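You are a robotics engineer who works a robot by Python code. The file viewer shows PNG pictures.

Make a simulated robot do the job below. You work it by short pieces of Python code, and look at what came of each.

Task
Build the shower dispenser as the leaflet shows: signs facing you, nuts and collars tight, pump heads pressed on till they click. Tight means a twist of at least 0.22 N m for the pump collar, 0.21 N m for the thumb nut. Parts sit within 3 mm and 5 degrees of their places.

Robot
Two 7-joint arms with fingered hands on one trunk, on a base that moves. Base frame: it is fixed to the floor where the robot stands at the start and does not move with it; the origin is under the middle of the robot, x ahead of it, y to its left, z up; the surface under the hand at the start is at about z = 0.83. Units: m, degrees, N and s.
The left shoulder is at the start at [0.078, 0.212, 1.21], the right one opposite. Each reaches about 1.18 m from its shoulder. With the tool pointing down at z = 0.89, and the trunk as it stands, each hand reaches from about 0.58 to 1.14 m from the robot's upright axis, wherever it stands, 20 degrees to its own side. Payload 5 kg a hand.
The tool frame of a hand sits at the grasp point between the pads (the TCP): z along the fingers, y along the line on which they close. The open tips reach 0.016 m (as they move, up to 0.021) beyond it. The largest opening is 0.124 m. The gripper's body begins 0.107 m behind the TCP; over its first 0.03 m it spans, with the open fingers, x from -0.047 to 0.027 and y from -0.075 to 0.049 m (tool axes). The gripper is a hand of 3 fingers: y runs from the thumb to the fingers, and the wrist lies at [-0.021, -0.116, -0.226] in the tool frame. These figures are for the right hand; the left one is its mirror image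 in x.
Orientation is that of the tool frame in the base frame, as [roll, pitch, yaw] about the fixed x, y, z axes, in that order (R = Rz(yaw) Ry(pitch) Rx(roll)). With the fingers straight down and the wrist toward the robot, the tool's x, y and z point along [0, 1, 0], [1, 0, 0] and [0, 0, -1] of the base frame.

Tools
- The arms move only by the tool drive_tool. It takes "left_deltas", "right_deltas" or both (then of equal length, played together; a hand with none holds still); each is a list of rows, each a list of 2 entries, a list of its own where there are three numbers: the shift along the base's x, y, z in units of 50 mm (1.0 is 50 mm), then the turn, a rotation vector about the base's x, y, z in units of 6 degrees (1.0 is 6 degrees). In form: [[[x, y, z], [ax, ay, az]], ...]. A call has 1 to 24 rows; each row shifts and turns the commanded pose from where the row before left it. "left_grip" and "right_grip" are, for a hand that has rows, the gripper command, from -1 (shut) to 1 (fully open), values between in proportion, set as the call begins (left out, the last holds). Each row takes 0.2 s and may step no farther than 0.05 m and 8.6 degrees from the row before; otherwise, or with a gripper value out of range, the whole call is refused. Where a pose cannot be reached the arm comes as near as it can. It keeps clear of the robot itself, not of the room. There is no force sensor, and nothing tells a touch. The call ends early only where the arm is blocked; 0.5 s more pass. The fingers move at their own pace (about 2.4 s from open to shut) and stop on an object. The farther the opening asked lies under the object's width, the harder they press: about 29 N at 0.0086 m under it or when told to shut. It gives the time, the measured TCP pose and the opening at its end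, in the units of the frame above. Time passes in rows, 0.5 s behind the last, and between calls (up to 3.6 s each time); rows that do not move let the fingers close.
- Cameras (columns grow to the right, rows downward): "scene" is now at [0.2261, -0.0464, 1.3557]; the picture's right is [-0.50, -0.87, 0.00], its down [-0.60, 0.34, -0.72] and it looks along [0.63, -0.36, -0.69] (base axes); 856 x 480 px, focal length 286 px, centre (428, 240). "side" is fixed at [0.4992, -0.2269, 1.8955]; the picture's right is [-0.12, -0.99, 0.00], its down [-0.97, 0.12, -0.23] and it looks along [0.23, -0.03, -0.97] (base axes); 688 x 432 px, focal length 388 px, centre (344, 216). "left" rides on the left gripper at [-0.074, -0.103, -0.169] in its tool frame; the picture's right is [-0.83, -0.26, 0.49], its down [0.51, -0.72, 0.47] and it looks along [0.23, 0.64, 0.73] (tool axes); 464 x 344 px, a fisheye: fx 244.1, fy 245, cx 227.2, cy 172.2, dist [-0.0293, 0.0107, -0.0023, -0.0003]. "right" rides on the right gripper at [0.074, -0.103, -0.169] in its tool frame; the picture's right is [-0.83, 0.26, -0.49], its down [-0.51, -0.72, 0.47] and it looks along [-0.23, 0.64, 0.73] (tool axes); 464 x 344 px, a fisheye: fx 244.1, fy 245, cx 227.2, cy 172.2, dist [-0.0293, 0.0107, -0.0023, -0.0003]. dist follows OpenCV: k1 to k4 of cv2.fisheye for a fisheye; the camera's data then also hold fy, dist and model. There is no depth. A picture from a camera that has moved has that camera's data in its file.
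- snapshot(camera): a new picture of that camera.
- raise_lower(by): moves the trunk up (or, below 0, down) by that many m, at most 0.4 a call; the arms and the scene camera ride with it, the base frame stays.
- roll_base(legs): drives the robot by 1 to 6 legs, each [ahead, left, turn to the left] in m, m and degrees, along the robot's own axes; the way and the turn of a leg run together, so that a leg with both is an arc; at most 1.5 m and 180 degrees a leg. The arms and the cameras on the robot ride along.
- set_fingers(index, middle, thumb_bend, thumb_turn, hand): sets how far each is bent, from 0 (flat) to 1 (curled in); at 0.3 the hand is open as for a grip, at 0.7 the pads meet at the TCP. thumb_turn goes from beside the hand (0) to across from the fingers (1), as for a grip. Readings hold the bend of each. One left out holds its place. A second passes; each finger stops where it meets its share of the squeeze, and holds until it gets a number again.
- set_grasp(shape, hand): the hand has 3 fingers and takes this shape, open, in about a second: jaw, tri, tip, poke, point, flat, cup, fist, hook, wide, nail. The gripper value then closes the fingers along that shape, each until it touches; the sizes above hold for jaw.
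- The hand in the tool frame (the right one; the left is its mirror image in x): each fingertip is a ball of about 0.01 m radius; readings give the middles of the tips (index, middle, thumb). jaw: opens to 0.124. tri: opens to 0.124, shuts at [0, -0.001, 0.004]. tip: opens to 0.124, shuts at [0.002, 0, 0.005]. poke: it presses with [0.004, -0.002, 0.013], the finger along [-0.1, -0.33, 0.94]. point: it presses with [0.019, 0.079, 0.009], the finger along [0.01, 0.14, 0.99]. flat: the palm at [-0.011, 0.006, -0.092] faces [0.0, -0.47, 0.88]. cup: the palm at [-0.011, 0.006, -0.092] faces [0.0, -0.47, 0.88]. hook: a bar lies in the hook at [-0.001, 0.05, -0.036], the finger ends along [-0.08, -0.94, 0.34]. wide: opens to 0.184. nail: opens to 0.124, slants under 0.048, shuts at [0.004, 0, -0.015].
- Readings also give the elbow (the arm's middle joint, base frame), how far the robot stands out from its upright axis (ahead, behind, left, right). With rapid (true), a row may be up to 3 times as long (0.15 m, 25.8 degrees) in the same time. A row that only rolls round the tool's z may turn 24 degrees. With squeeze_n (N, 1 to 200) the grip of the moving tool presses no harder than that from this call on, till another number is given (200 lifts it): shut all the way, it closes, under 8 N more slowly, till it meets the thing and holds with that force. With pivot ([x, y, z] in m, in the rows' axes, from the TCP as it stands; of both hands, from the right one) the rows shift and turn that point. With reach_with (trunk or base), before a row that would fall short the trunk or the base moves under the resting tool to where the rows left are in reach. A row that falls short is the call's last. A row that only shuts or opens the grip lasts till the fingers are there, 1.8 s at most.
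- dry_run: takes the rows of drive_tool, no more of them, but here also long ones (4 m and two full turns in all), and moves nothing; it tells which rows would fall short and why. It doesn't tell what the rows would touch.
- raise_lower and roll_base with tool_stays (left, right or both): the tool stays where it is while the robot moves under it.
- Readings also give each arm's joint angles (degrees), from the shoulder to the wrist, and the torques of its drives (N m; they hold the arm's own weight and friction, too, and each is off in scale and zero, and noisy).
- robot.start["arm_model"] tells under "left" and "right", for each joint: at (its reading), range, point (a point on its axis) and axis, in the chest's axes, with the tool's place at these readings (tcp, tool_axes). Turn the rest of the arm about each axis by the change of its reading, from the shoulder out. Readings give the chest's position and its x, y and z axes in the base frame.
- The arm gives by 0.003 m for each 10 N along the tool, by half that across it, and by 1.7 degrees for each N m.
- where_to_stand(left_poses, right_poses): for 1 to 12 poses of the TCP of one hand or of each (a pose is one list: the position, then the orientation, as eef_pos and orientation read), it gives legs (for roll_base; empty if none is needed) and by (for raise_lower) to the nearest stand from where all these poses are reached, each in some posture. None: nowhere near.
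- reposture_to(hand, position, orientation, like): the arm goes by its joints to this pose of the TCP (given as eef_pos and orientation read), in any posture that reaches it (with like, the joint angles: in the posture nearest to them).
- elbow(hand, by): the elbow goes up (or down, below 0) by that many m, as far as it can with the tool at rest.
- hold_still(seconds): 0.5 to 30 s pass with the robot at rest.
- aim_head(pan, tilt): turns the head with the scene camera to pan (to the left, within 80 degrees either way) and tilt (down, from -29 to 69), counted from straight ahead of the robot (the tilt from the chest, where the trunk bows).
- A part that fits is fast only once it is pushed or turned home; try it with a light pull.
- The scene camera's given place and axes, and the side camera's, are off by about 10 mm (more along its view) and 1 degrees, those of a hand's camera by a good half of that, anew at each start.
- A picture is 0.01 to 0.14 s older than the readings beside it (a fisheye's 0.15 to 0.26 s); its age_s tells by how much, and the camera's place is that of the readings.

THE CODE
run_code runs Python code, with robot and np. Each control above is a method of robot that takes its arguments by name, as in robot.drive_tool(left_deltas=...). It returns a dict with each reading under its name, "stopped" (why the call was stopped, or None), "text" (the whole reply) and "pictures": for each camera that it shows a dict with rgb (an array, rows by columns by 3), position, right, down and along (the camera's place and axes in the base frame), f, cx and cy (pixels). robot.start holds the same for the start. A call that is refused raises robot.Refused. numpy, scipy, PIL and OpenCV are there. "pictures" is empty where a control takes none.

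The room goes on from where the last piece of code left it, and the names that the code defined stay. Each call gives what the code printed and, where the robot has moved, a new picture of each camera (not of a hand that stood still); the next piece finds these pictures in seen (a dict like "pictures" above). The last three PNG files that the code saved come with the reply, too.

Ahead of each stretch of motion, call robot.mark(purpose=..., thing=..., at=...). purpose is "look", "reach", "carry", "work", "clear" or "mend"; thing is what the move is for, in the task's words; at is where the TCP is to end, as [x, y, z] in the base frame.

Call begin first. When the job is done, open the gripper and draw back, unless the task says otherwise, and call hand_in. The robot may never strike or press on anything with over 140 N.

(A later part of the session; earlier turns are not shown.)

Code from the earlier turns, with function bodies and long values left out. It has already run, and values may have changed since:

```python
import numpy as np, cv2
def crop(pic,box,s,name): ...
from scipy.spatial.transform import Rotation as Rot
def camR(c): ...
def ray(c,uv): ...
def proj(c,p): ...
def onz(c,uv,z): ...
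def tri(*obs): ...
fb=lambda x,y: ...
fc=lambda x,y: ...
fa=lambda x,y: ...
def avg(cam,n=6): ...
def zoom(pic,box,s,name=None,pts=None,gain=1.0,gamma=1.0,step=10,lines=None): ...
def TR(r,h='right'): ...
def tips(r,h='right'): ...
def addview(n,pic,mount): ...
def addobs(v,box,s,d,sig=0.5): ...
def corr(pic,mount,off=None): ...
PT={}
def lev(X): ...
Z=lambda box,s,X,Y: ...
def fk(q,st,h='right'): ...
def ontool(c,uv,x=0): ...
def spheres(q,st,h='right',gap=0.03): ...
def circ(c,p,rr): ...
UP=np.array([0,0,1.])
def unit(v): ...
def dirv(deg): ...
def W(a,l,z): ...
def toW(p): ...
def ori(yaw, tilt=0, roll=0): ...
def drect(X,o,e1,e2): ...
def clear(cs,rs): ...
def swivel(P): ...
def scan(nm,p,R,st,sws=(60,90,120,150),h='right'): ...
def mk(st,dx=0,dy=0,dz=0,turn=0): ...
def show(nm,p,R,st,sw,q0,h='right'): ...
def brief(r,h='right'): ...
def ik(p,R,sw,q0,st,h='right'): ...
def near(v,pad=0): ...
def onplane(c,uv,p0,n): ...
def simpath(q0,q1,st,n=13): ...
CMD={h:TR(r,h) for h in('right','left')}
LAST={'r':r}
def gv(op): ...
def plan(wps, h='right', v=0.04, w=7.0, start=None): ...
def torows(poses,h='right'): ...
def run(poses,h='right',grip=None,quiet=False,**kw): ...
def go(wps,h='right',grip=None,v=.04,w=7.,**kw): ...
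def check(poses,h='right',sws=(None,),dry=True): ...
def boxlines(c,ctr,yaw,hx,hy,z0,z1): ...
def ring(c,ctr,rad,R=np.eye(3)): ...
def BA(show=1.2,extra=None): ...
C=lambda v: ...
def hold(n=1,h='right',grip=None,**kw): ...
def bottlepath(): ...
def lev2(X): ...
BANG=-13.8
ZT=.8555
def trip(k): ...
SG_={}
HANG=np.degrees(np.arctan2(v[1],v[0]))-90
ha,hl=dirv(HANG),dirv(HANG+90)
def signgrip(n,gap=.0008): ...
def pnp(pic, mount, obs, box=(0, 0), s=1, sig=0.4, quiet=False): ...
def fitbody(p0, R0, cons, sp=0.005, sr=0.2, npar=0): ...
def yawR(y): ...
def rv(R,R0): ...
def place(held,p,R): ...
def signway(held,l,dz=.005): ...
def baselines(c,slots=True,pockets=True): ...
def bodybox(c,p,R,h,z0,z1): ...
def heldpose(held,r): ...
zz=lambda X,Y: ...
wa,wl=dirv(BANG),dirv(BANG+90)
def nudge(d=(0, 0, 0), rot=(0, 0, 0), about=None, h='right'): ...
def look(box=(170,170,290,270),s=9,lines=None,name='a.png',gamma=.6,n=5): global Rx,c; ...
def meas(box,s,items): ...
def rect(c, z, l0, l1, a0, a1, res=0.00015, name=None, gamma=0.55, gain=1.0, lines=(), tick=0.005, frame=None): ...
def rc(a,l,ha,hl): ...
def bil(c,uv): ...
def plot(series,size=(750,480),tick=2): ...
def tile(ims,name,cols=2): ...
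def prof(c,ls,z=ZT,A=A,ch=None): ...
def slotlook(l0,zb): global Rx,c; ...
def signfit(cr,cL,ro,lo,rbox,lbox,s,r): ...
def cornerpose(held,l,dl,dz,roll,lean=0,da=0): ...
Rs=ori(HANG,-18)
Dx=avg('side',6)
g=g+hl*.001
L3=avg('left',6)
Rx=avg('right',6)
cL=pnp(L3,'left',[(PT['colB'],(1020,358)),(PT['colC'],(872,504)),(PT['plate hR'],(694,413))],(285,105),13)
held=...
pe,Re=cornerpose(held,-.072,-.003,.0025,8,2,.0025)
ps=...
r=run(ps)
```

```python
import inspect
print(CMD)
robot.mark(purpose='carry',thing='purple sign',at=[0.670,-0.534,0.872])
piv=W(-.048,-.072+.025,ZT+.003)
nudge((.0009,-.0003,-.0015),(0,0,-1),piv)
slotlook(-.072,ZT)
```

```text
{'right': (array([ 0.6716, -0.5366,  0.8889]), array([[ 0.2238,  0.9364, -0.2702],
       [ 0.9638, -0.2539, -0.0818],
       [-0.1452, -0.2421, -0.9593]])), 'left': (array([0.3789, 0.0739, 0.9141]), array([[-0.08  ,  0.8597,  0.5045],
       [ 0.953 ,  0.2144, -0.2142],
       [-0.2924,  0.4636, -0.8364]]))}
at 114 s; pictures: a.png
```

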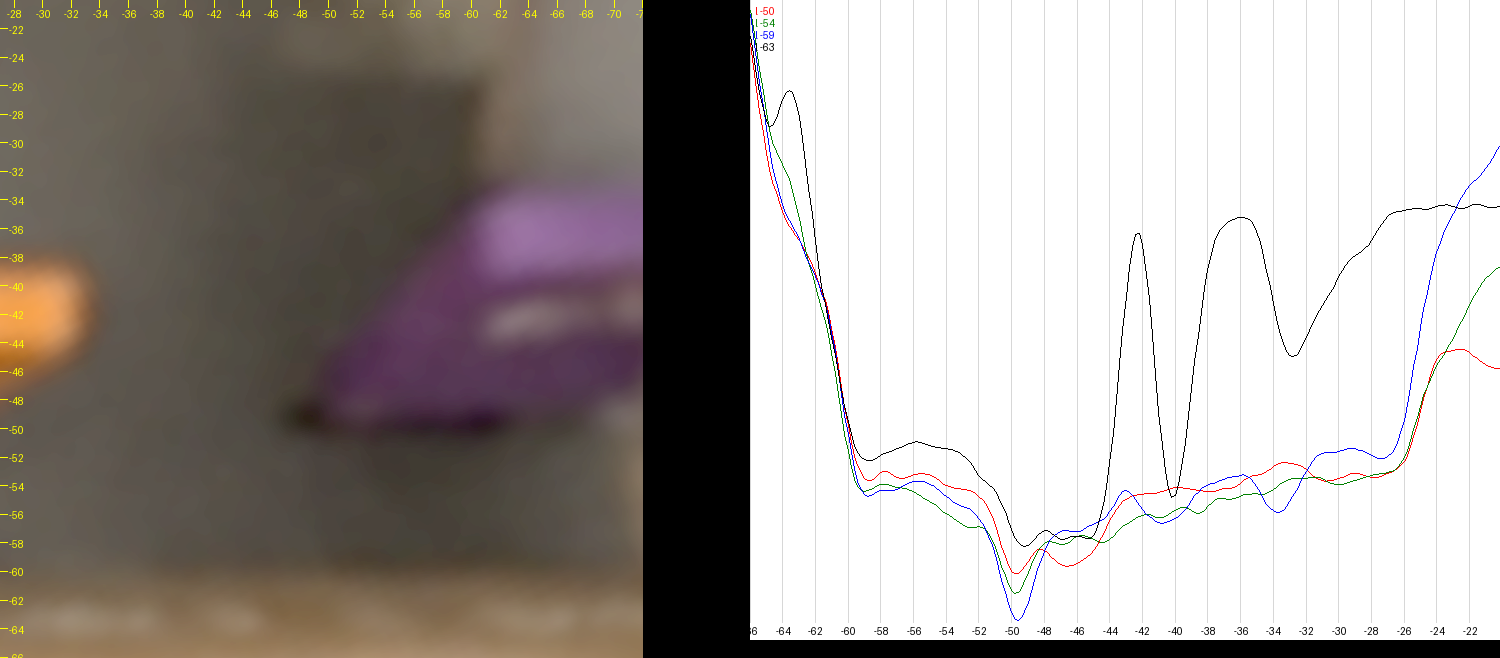

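```python
import dis
x=nudge((.0009,-.0003,-.0015),(0,0,-1),piv)
print(type(x), x)
print(CMD['right'])
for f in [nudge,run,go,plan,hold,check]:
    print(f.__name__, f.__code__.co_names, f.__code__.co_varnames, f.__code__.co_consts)
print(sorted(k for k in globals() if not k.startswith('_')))
```

```text
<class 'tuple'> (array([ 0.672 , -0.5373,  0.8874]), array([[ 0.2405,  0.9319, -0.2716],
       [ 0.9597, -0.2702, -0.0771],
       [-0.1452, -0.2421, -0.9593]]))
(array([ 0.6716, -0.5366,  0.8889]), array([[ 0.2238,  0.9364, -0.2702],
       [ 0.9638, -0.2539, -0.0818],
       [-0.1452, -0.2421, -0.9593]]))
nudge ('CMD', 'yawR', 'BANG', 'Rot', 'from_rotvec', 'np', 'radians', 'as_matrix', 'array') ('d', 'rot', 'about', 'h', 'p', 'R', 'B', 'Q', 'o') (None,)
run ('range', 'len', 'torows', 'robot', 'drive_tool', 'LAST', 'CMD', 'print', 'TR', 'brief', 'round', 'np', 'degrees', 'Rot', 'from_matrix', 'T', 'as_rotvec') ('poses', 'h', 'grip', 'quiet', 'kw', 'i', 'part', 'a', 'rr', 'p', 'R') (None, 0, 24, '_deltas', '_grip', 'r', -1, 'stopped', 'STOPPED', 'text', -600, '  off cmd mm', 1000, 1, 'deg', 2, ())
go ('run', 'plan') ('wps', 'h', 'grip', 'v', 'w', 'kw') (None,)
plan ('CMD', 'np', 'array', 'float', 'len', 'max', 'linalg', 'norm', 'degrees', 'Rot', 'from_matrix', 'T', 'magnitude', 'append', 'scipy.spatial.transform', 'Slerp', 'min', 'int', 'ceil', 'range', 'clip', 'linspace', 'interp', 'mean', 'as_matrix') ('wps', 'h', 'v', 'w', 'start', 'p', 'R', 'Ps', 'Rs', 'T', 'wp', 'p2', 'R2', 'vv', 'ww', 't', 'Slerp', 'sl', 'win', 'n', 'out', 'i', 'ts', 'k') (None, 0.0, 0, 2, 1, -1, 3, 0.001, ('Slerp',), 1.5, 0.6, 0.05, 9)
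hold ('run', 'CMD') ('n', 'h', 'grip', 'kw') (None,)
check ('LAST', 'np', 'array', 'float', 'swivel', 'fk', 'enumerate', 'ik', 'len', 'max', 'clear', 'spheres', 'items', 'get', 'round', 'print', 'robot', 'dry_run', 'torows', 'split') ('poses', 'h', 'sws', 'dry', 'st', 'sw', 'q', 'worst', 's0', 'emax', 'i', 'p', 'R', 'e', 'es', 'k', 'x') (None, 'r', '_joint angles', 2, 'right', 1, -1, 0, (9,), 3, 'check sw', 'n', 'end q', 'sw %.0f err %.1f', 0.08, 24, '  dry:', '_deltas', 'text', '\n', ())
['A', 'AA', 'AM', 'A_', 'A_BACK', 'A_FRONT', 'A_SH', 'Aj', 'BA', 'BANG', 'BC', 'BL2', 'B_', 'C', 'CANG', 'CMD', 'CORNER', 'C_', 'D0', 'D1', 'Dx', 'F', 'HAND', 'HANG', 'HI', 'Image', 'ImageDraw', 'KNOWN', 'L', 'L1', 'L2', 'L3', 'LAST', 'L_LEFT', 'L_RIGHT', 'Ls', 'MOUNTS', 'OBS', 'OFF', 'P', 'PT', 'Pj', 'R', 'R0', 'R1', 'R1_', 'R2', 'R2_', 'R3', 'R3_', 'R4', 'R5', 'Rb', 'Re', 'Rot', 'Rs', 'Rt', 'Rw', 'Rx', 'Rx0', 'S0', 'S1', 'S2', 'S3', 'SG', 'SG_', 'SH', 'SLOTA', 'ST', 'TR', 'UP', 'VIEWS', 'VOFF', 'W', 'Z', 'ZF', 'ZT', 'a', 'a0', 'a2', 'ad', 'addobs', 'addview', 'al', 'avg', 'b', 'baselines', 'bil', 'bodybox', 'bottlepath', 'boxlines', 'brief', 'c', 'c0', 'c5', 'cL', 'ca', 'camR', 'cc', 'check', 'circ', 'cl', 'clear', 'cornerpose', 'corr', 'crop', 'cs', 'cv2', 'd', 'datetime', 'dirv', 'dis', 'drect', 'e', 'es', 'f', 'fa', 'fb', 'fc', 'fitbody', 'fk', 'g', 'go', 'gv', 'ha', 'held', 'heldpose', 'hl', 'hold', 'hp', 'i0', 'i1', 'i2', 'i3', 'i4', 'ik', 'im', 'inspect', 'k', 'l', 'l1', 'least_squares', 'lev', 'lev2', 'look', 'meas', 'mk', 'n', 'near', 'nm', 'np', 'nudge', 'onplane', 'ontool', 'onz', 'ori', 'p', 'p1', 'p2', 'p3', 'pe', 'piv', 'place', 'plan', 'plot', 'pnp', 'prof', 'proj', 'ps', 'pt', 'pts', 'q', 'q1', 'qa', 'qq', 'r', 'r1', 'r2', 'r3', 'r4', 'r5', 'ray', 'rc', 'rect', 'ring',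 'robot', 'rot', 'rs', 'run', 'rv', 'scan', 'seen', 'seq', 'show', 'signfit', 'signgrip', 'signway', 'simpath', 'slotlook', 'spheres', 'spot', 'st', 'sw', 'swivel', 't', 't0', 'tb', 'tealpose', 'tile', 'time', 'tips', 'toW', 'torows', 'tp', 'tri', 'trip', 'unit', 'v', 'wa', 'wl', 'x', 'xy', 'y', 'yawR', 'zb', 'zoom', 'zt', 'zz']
at 114 s; pictures: none, as the robot has not moved
```

```python
go([nudge((.0009,-.0003,-.0015),(0,0,-1),piv)],v=.002)
slotlook(-.072,ZT)
```

```text
stopped: None | t 115.0 | pos [0.6696, -0.5362, 0.8881] [-165.7, 8.6, 75.8] gap 0.0068 bend [0.74, 0.74, 0.62, 1.0]
  q [100.7, 63.0, -122.5, 87.2, -114.5, 48.8, -128.2] elbow [0.2541, -0.6232, 1.3567] chest [-0.0079, -0.0001, 1.3752] pitch 8.9
  clear {'leaf': 0.026, 'back': 0.075} sw 115
  off cmd mm [-2.4  1.1  0.7] deg [-0.21  0.19 -0.15]
at 115 s; pictures: scene, side, a.png
```

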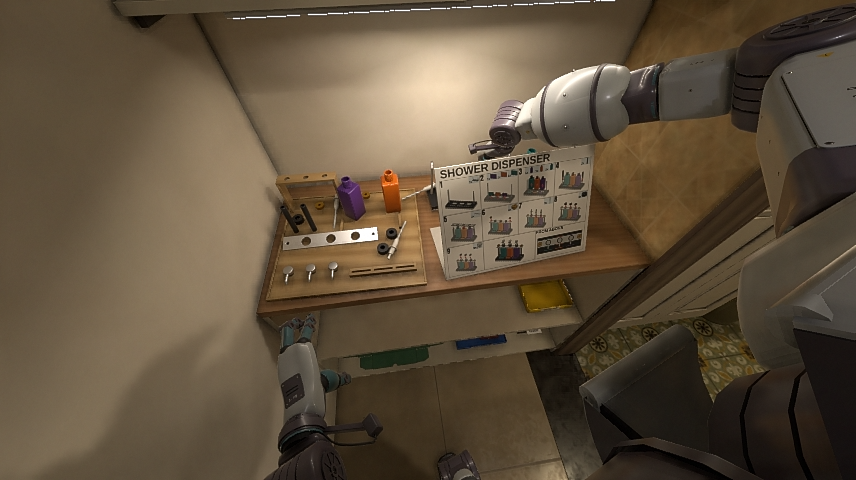

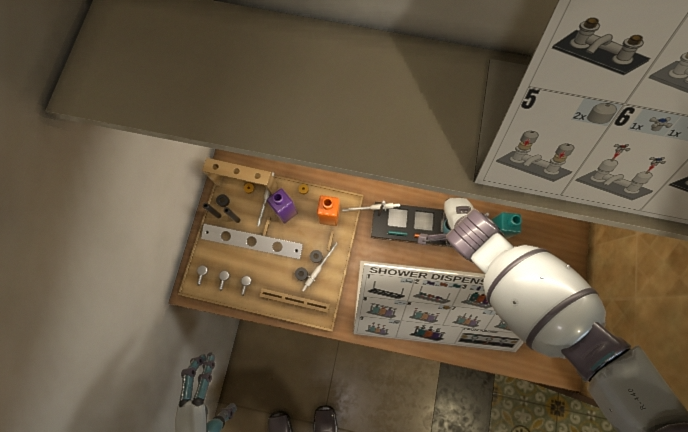

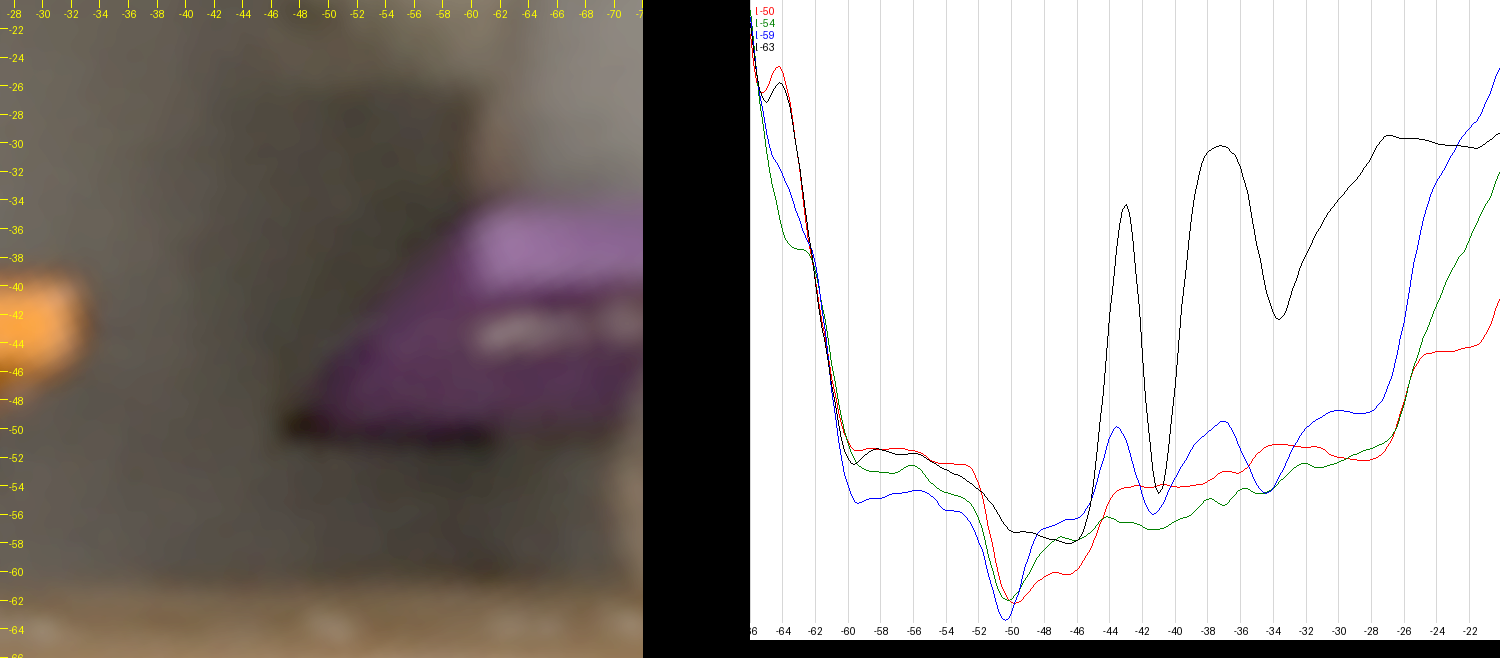

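```python
go([nudge((0,0,-.0045))],v=.0015)
slotlook(-.072,ZT)
```

```text
stopped: None | t 116.1 | pos [0.6707, -0.5355, 0.884] [-165.7, 8.6, 75.8] gap 0.0068 bend [0.74, 0.74, 0.62, 1.0]
  q [100.2, 62.7, -122.5, 86.8, -114.7, 48.5, -128.0] elbow [0.2577, -0.6253, 1.3577] chest [-0.0079, 0.0, 1.3751] pitch 8.9
  clear {'leaf': 0.024, 'back': 0.074} sw 115
  off cmd mm [-1.3  1.8  1.1] deg [-0.21  0.19 -0.15]
at 116 s; pictures: scene, right, side, a.png
```

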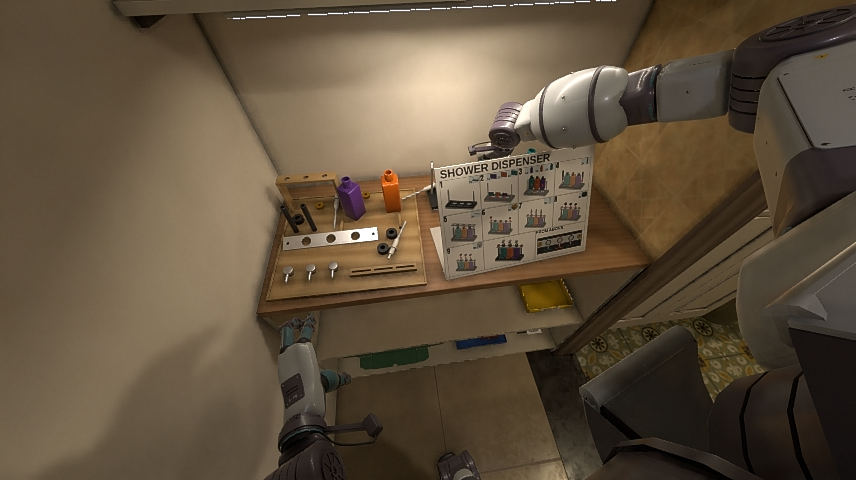

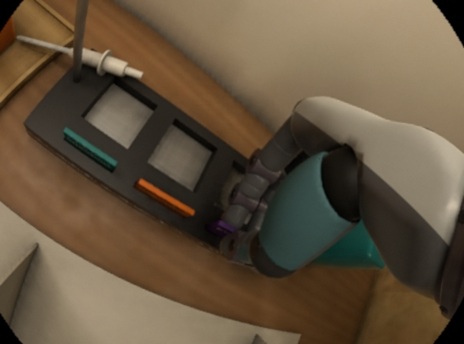

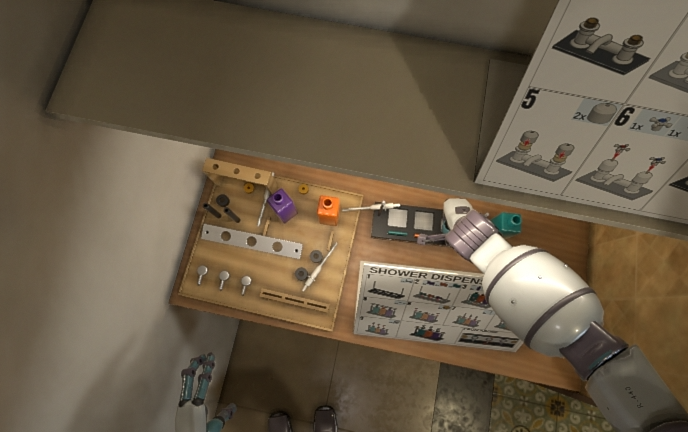

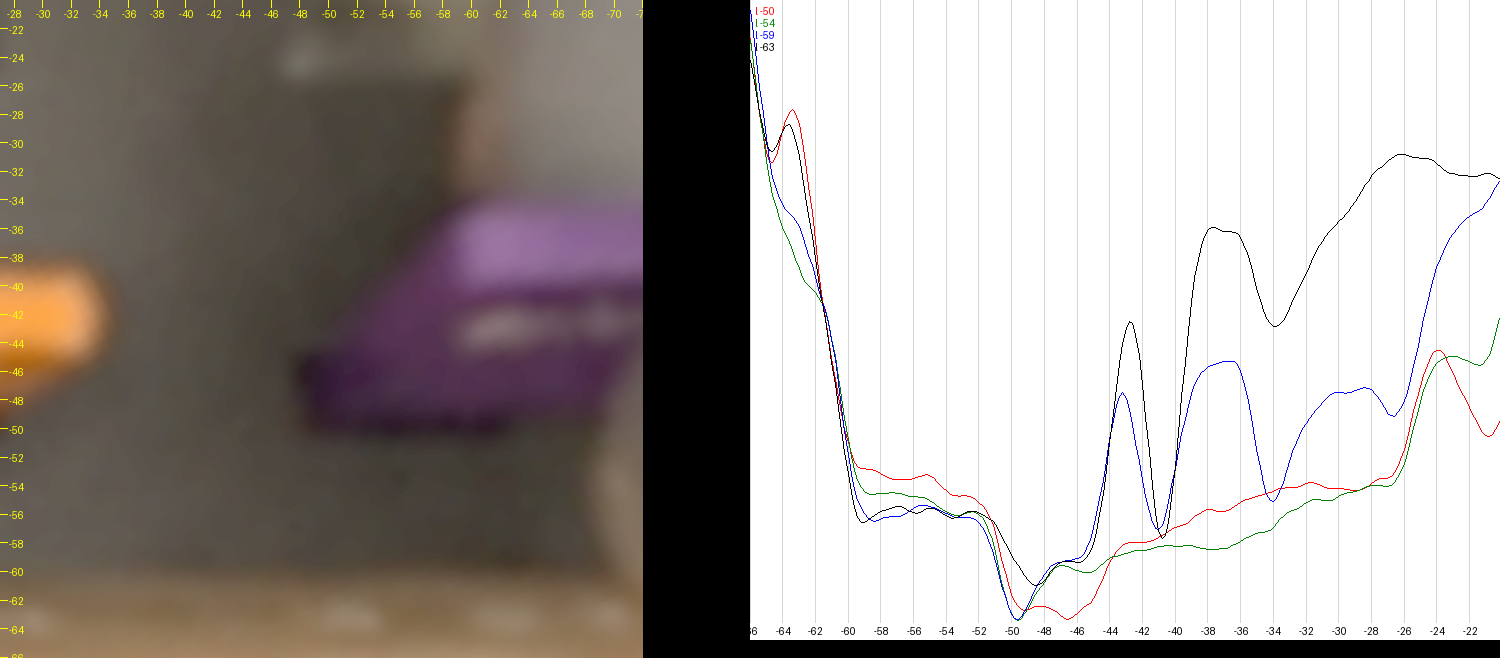

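```python
piv=W(-.048,-.072+.025,ZT)+CMD['right'][0]-TR(LAST['r'])[0]
w1=nudge((-.0002,.0013,0))
w2=nudge((-.0003,.0013,-.0003),(6,0,0),piv)
w3=nudge((-.0003,.0007,-.0035),(8,0,0),piv)
go([(*w1,.0015,2.),(*w2,.0015,2.),(*w3,.0015,2.)])
slotlook(-.072,ZT)
look((150,150,290,280),8,name='b.png')
```

```text
stopped: None | t 118.1 | pos [0.6695, -0.5397, 0.8775] [-165.8, 0.5, 75.7] gap 0.0068 bend [0.74, 0.74, 0.62, 1.0]
  q [98.2, 65.2, -120.5, 85.0, -106.8, 41.6, -134.1] elbow [0.2407, -0.6326, 1.3474] chest [-0.008, -0.0002, 1.3752] pitch 8.9
  clear {'leaf': 0.021, 'back': 0.074, 'right': 0.097, 'top': 0.096} sw 114
  off cmd mm [-1.5  0.5  0.8] deg [-0.15  0.03 -0.23]
at 118 s; pictures: scene, right, side, a.png, b.png
```

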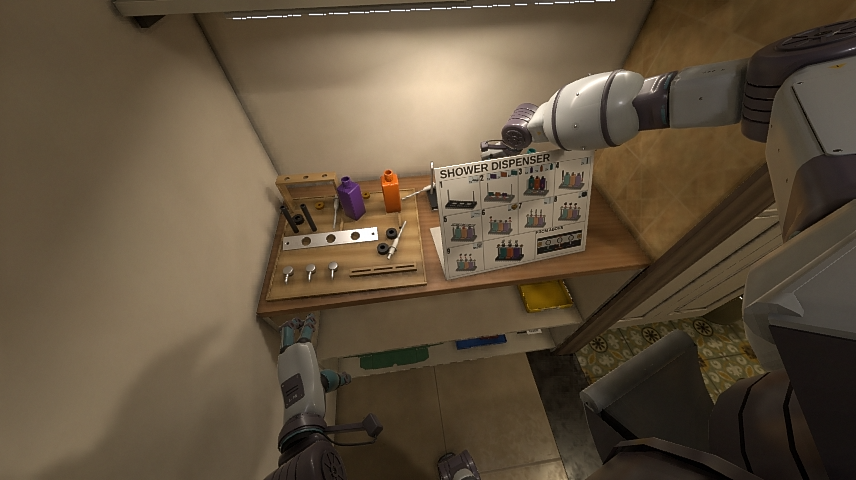

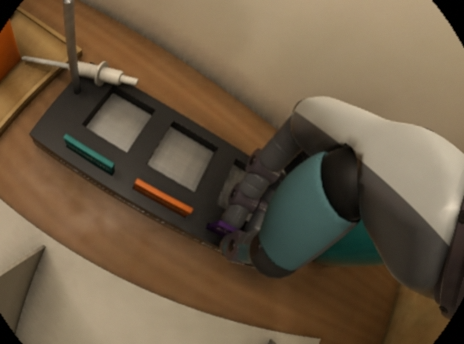

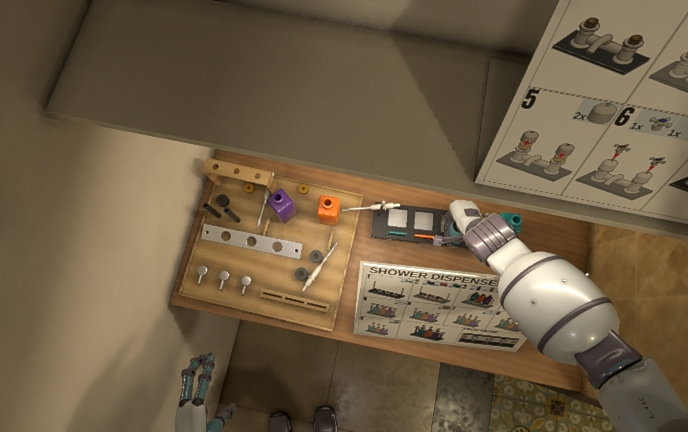

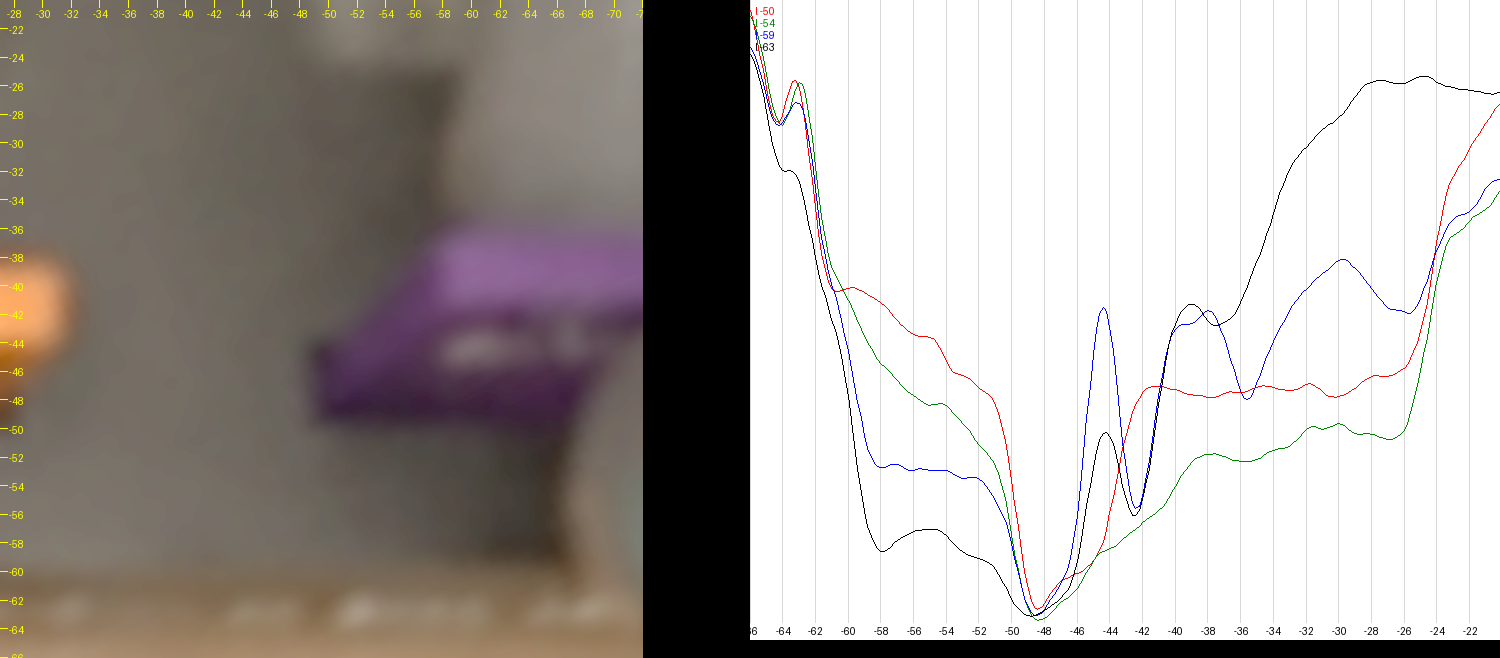

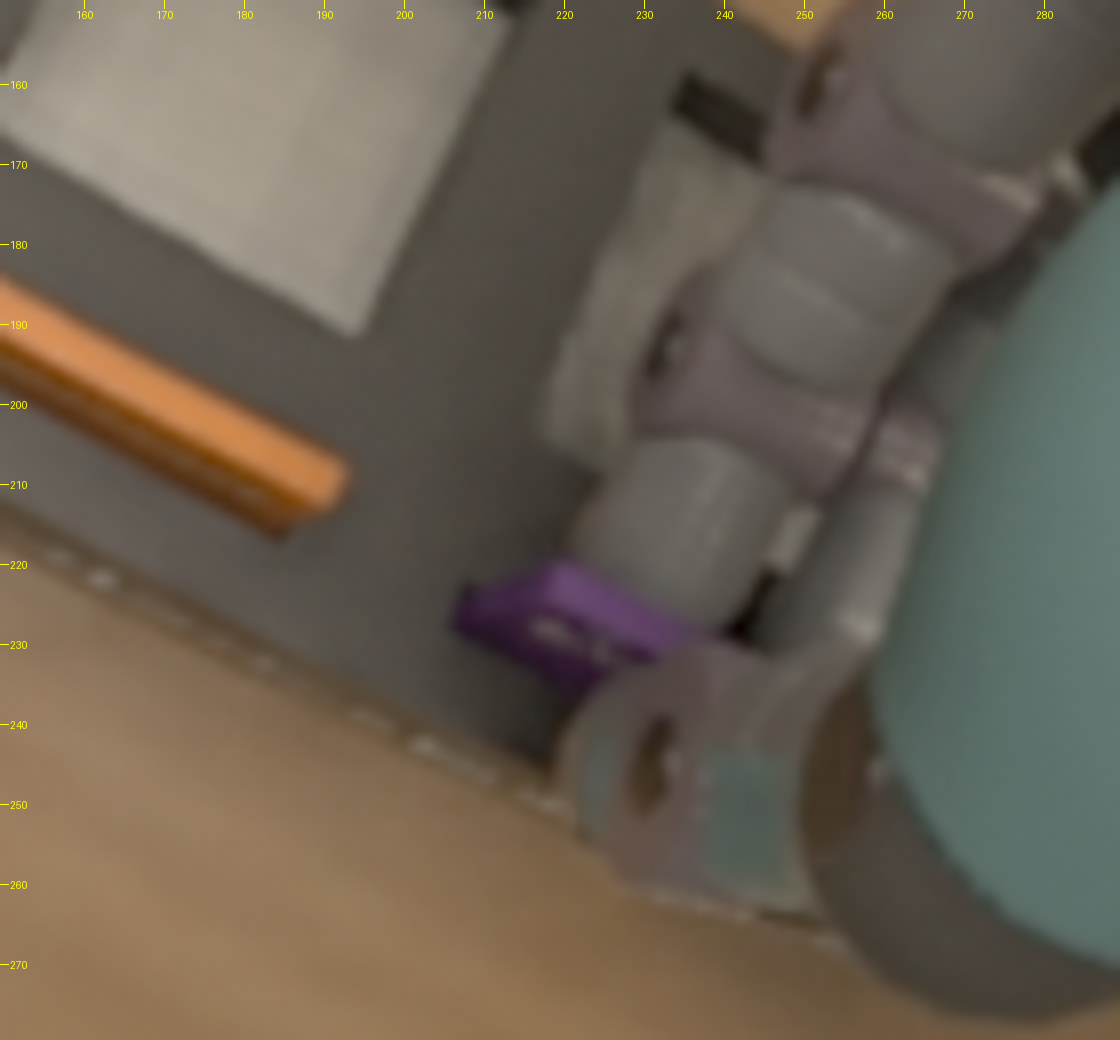

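```python
go([nudge((0,0,-.004))],v=.002)
slotlook(-.072,ZT)
print(LAST['r'].keys())
print(LAST['r']['text'])
```

```text
stopped: None | t 119.0 | pos [0.6704, -0.5381, 0.8741] [-165.8, 0.5, 75.7] gap 0.0068 bend [0.74, 0.74, 0.62, 1.0]
  q [97.8, 65.1, -120.5, 84.8, -106.9, 41.2, -134.0] elbow [0.2408, -0.632, 1.3481] chest [-0.0079, -0.0001, 1.3751] pitch 8.9
  clear {'leaf': 0.019, 'back': 0.074, 'right': 0.097, 'top': 0.092} sw 115
  off cmd mm [-0.6  2.1  1.4] deg [-0.15  0.03 -0.23]
dict_keys(['stopped', 'text', 'clock', 'left_eef_pos', 'left_orientation', 'left_finger_gap', 'left_shape', 'left_bend', 'left_fingertips', 'left_joint angles', 'left_joint torques', 'left_elbow', 'right_eef_pos', 'right_orientation', 'right_finger_gap', 'right_shape', 'right_bend', 'right_fingertips', 'right_joint angles', 'right_joint torques', 'right_elbow', "right joints allow a turn about the tool's z of", 'trunk travel left (down, up)', 'robot x, y, heading', 'stands out', 'chest position', 'chest axes', 'head pan, tilt', 'pictures'])
clock: 119.0
left_eef_pos: [0.3781, 0.0744, 0.9142]
left_orientation: [151.0, 17.0, 94.8]
left_finger_gap: 0.1236
left_shape: jaw
left_bend: [0.3, 0.3, 0.3, 0.97]
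left_fingertips: [[-0.0098, 0.0721, 0.0036], [0.0147, 0.0719, 0.0052], [-0.0001, -0.0718, 0.002]]
left_joint angles: [-34.1, -14.5, -9.6, 141.3, -3.4, -32.5, 3.6]
left_joint torques: [-5.1, -5.06, -5.98, 19.21, 0.55, 2.32, -0.19]
left_elbow: [-0.2774, 0.085, 1.0099]
right_eef_pos: [0.6704, -0.5381, 0.8741]
right_orientation: [-165.8, 0.5, 75.7]
right_finger_gap: 0.0068
right_shape: fingers
right_bend: [0.74, 0.74, 0.62, 1.0]
right_fingertips: [[0.0082, -0.0019, -0.0011], [-0.014, -0.0008, -0.0029], [-0.0009, -0.0212, 0.0036]]
right_joint angles: [97.8, 65.1, -120.5, 84.8, -106.9, 41.2, -134.0]
right_joint torques: [32.95, 1.2, 11.6, -3.82, -0.11, -0.18, 0.44]
right_elbow: [0.2408, -0.632, 1.3481]
right joints allow a turn about the tool's z of: [150.0, -20.0]
trunk travel left (down, up): [-0.555, 0.008]
robot x, y, heading: [-0.0019, 0.0003, -0.1]
stands out: [0.747, 0.355, 0.292, 0.715]
chest position: [-0.0079, -0.0001, 1.3751]
chest axes: [[0.988, 0.0, -0.1547], [0.0, 1.0, 0.0], [0.1547, 0.0, 0.988]]
head pan, tilt: [-27.1, 52.1]
at 119 s; pictures: scene, right, side, a.png
```

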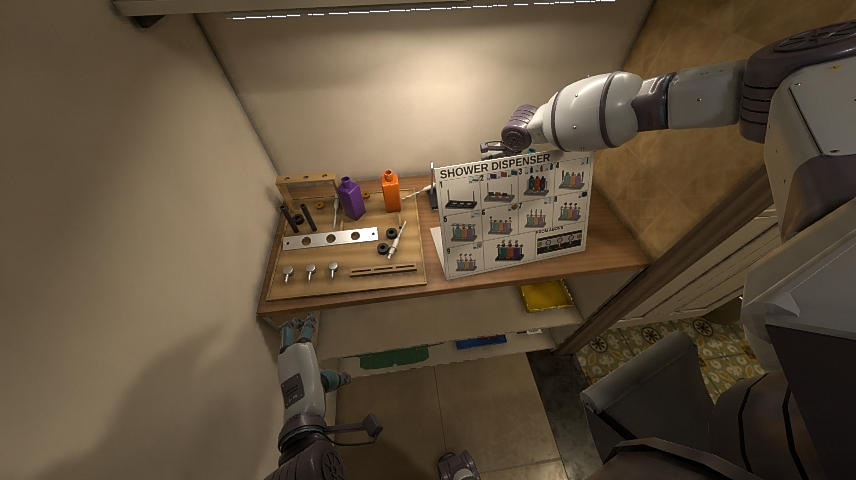

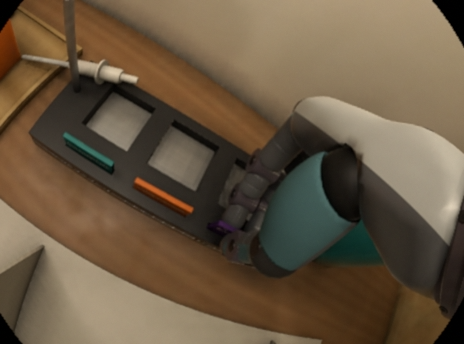

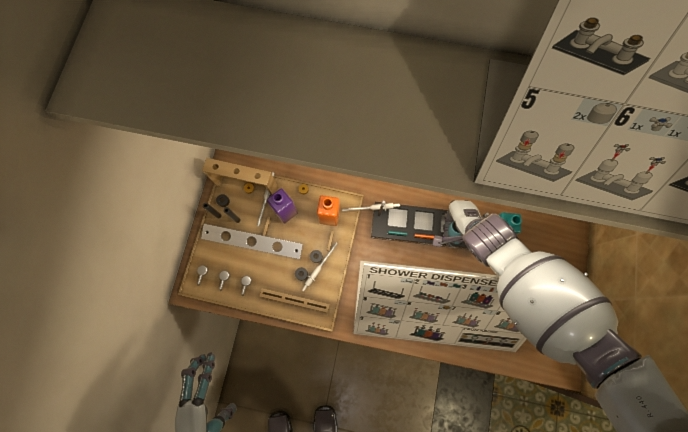

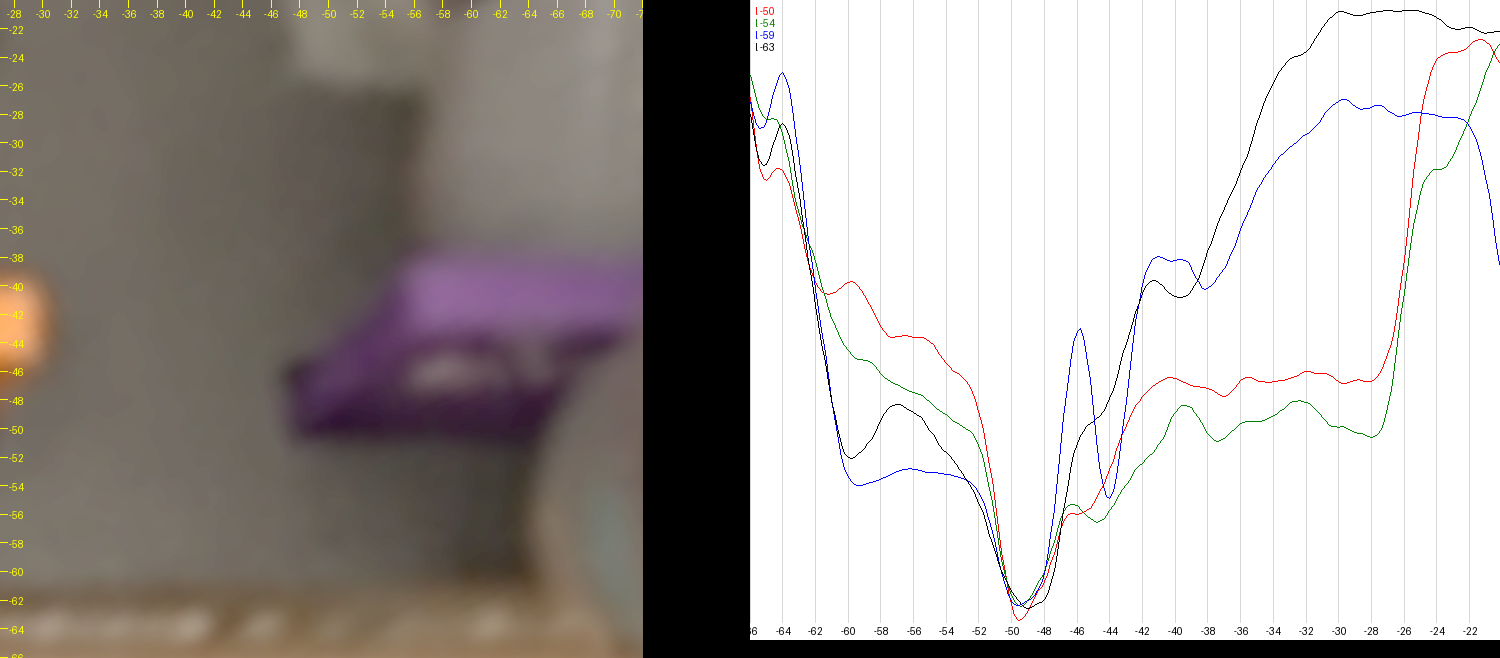

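```python
robot.mark(purpose='clear',thing='purple sign',at=list(W(-.045,-.05,.93)))
r=robot.set_fingers(index=.725,middle=.725,thumb_bend=.6,hand='right'); LAST['r']=r
print(r['right_fingertips'],r['right_bend'])
slotlook(-.072,ZT)
for k,v in PT.items(): print(k,np.round(v,4))
```

```text
[[0.008, 0.0026, 0.0025], [-0.0148, 0.0046, 0.0008], [-0.0012, -0.0279, 0.0046]] [0.72, 0.72, 0.6, 1.0]
R index [ 0.6513 -0.3687  1.098 ]
R middle [ 0.6539 -0.3937  1.0966]
base FL [ 0.6943 -0.3327  0.8375]
colA [0.8451 0.0633 0.8548]
colB [ 0.6587 -0.1776  0.8551]
colC [ 0.6169 -0.1341  0.8547]
foot BL [ 0.6343 -0.295   0.834 ]
head1 [0.6567 0.1231 0.8593]
head2 [0.6361 0.0666 0.8595]
head3 [0.6155 0.0102 0.8594]
leaf BL [ 0.4485 -0.2527  0.8331]
leaf TL [ 0.5953 -0.2857  1.0947]
nut1 [ 0.8725 -0.0107  0.8535]
nut2 [ 0.8516 -0.1624  0.8537]
orange top [ 0.7659 -0.2253  0.9843]
plate BL [0.7871 0.118  0.8507]
plate BR [ 0.6983 -0.1454  0.8516]
plate FL [0.742  0.1265 0.8487]
plate FR [ 0.6553 -0.1329  0.8482]
plate h1 [0.7428 0.0599 0.85  ]
plate h2 [ 0.7201 -0.0082  0.8498]
plate h3 [ 0.6974 -0.0763  0.8497]
plate hL [0.7598 0.11   0.8498]
plate hR [ 0.6805 -0.1266  0.8499]
pump1 tip [ 0.7625 -0.0268  0.8408]
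pump1 top [ 0.9098 -0.0816  0.853 ]
pump2 tip [ 0.6876 -0.238   0.845 ]
pump2 top [ 0.5721 -0.134   0.855 ]
pump3 tip [ 0.7767 -0.2627  0.8516]
pump3 top [ 0.7668 -0.418   0.8774]
purple top [ 0.7927 -0.1066  0.9843]
rack h1 [0.8987 0.0453 0.9634]
rack h2 [ 0.8803 -0.0063  0.9636]
rack h3 [ 0.8618 -0.0577  0.9634]
sp1top [0.8056 0.08   0.9453]
sp2top [0.7871 0.028  0.9454]
studL top [ 0.7506 -0.3602  0.9858]
teal top [ 0.5797 -0.1963  0.9848]
tray BR [ 0.816  -0.3255  0.8417]
tray FL [0.6022 0.1942 0.8417]
tray FR [ 0.4605 -0.1989  0.8423]
leaf BR [ 0.3516 -0.6525  0.8428]
leaf TR [ 0.5005 -0.6966  1.0929]
i2 [ 0.6315 -0.1966  1.024 ]
m2 [ 0.6256 -0.22    1.0241]
base BRt [ 0.7237 -0.6249  0.8556]
foot BR [ 0.541  -0.7046  0.834 ]
p1 BR [ 0.7568 -0.4426  0.8558]
p1 FL [ 0.7189 -0.3815  0.8555]
p1 FR [ 0.7064 -0.4302  0.8556]
p2 BL [ 0.7522 -0.4624  0.8555]
p2 BR [ 0.7395 -0.5124  0.8557]
p2 FL [ 0.7022 -0.4502  0.8555]
p2 FR [ 0.6893 -0.5004  0.8554]
p3 BL [ 0.7343 -0.5327  0.8557]
p3 BR [ 0.7227 -0.583   0.8556]
p3 FL [ 0.6845 -0.5206  0.8555]
p3 FR [ 0.6721 -0.5707  0.8555]
s2 BL [ 0.6825 -0.4456  0.8555]
s2 BR [ 0.6702 -0.4957  0.8555]
s2 FL [ 0.677  -0.4443  0.8555]
s2 FR [ 0.6649 -0.4947  0.8554]
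s3 BL [ 0.6657 -0.5155  0.8555]
s3 BR [ 0.6532 -0.5661  0.8556]
s3 FL [ 0.6599 -0.5143  0.8555]
studR top [ 0.6909 -0.6034  0.9858]
at 120 s; pictures: scene, right, side, a.png
```

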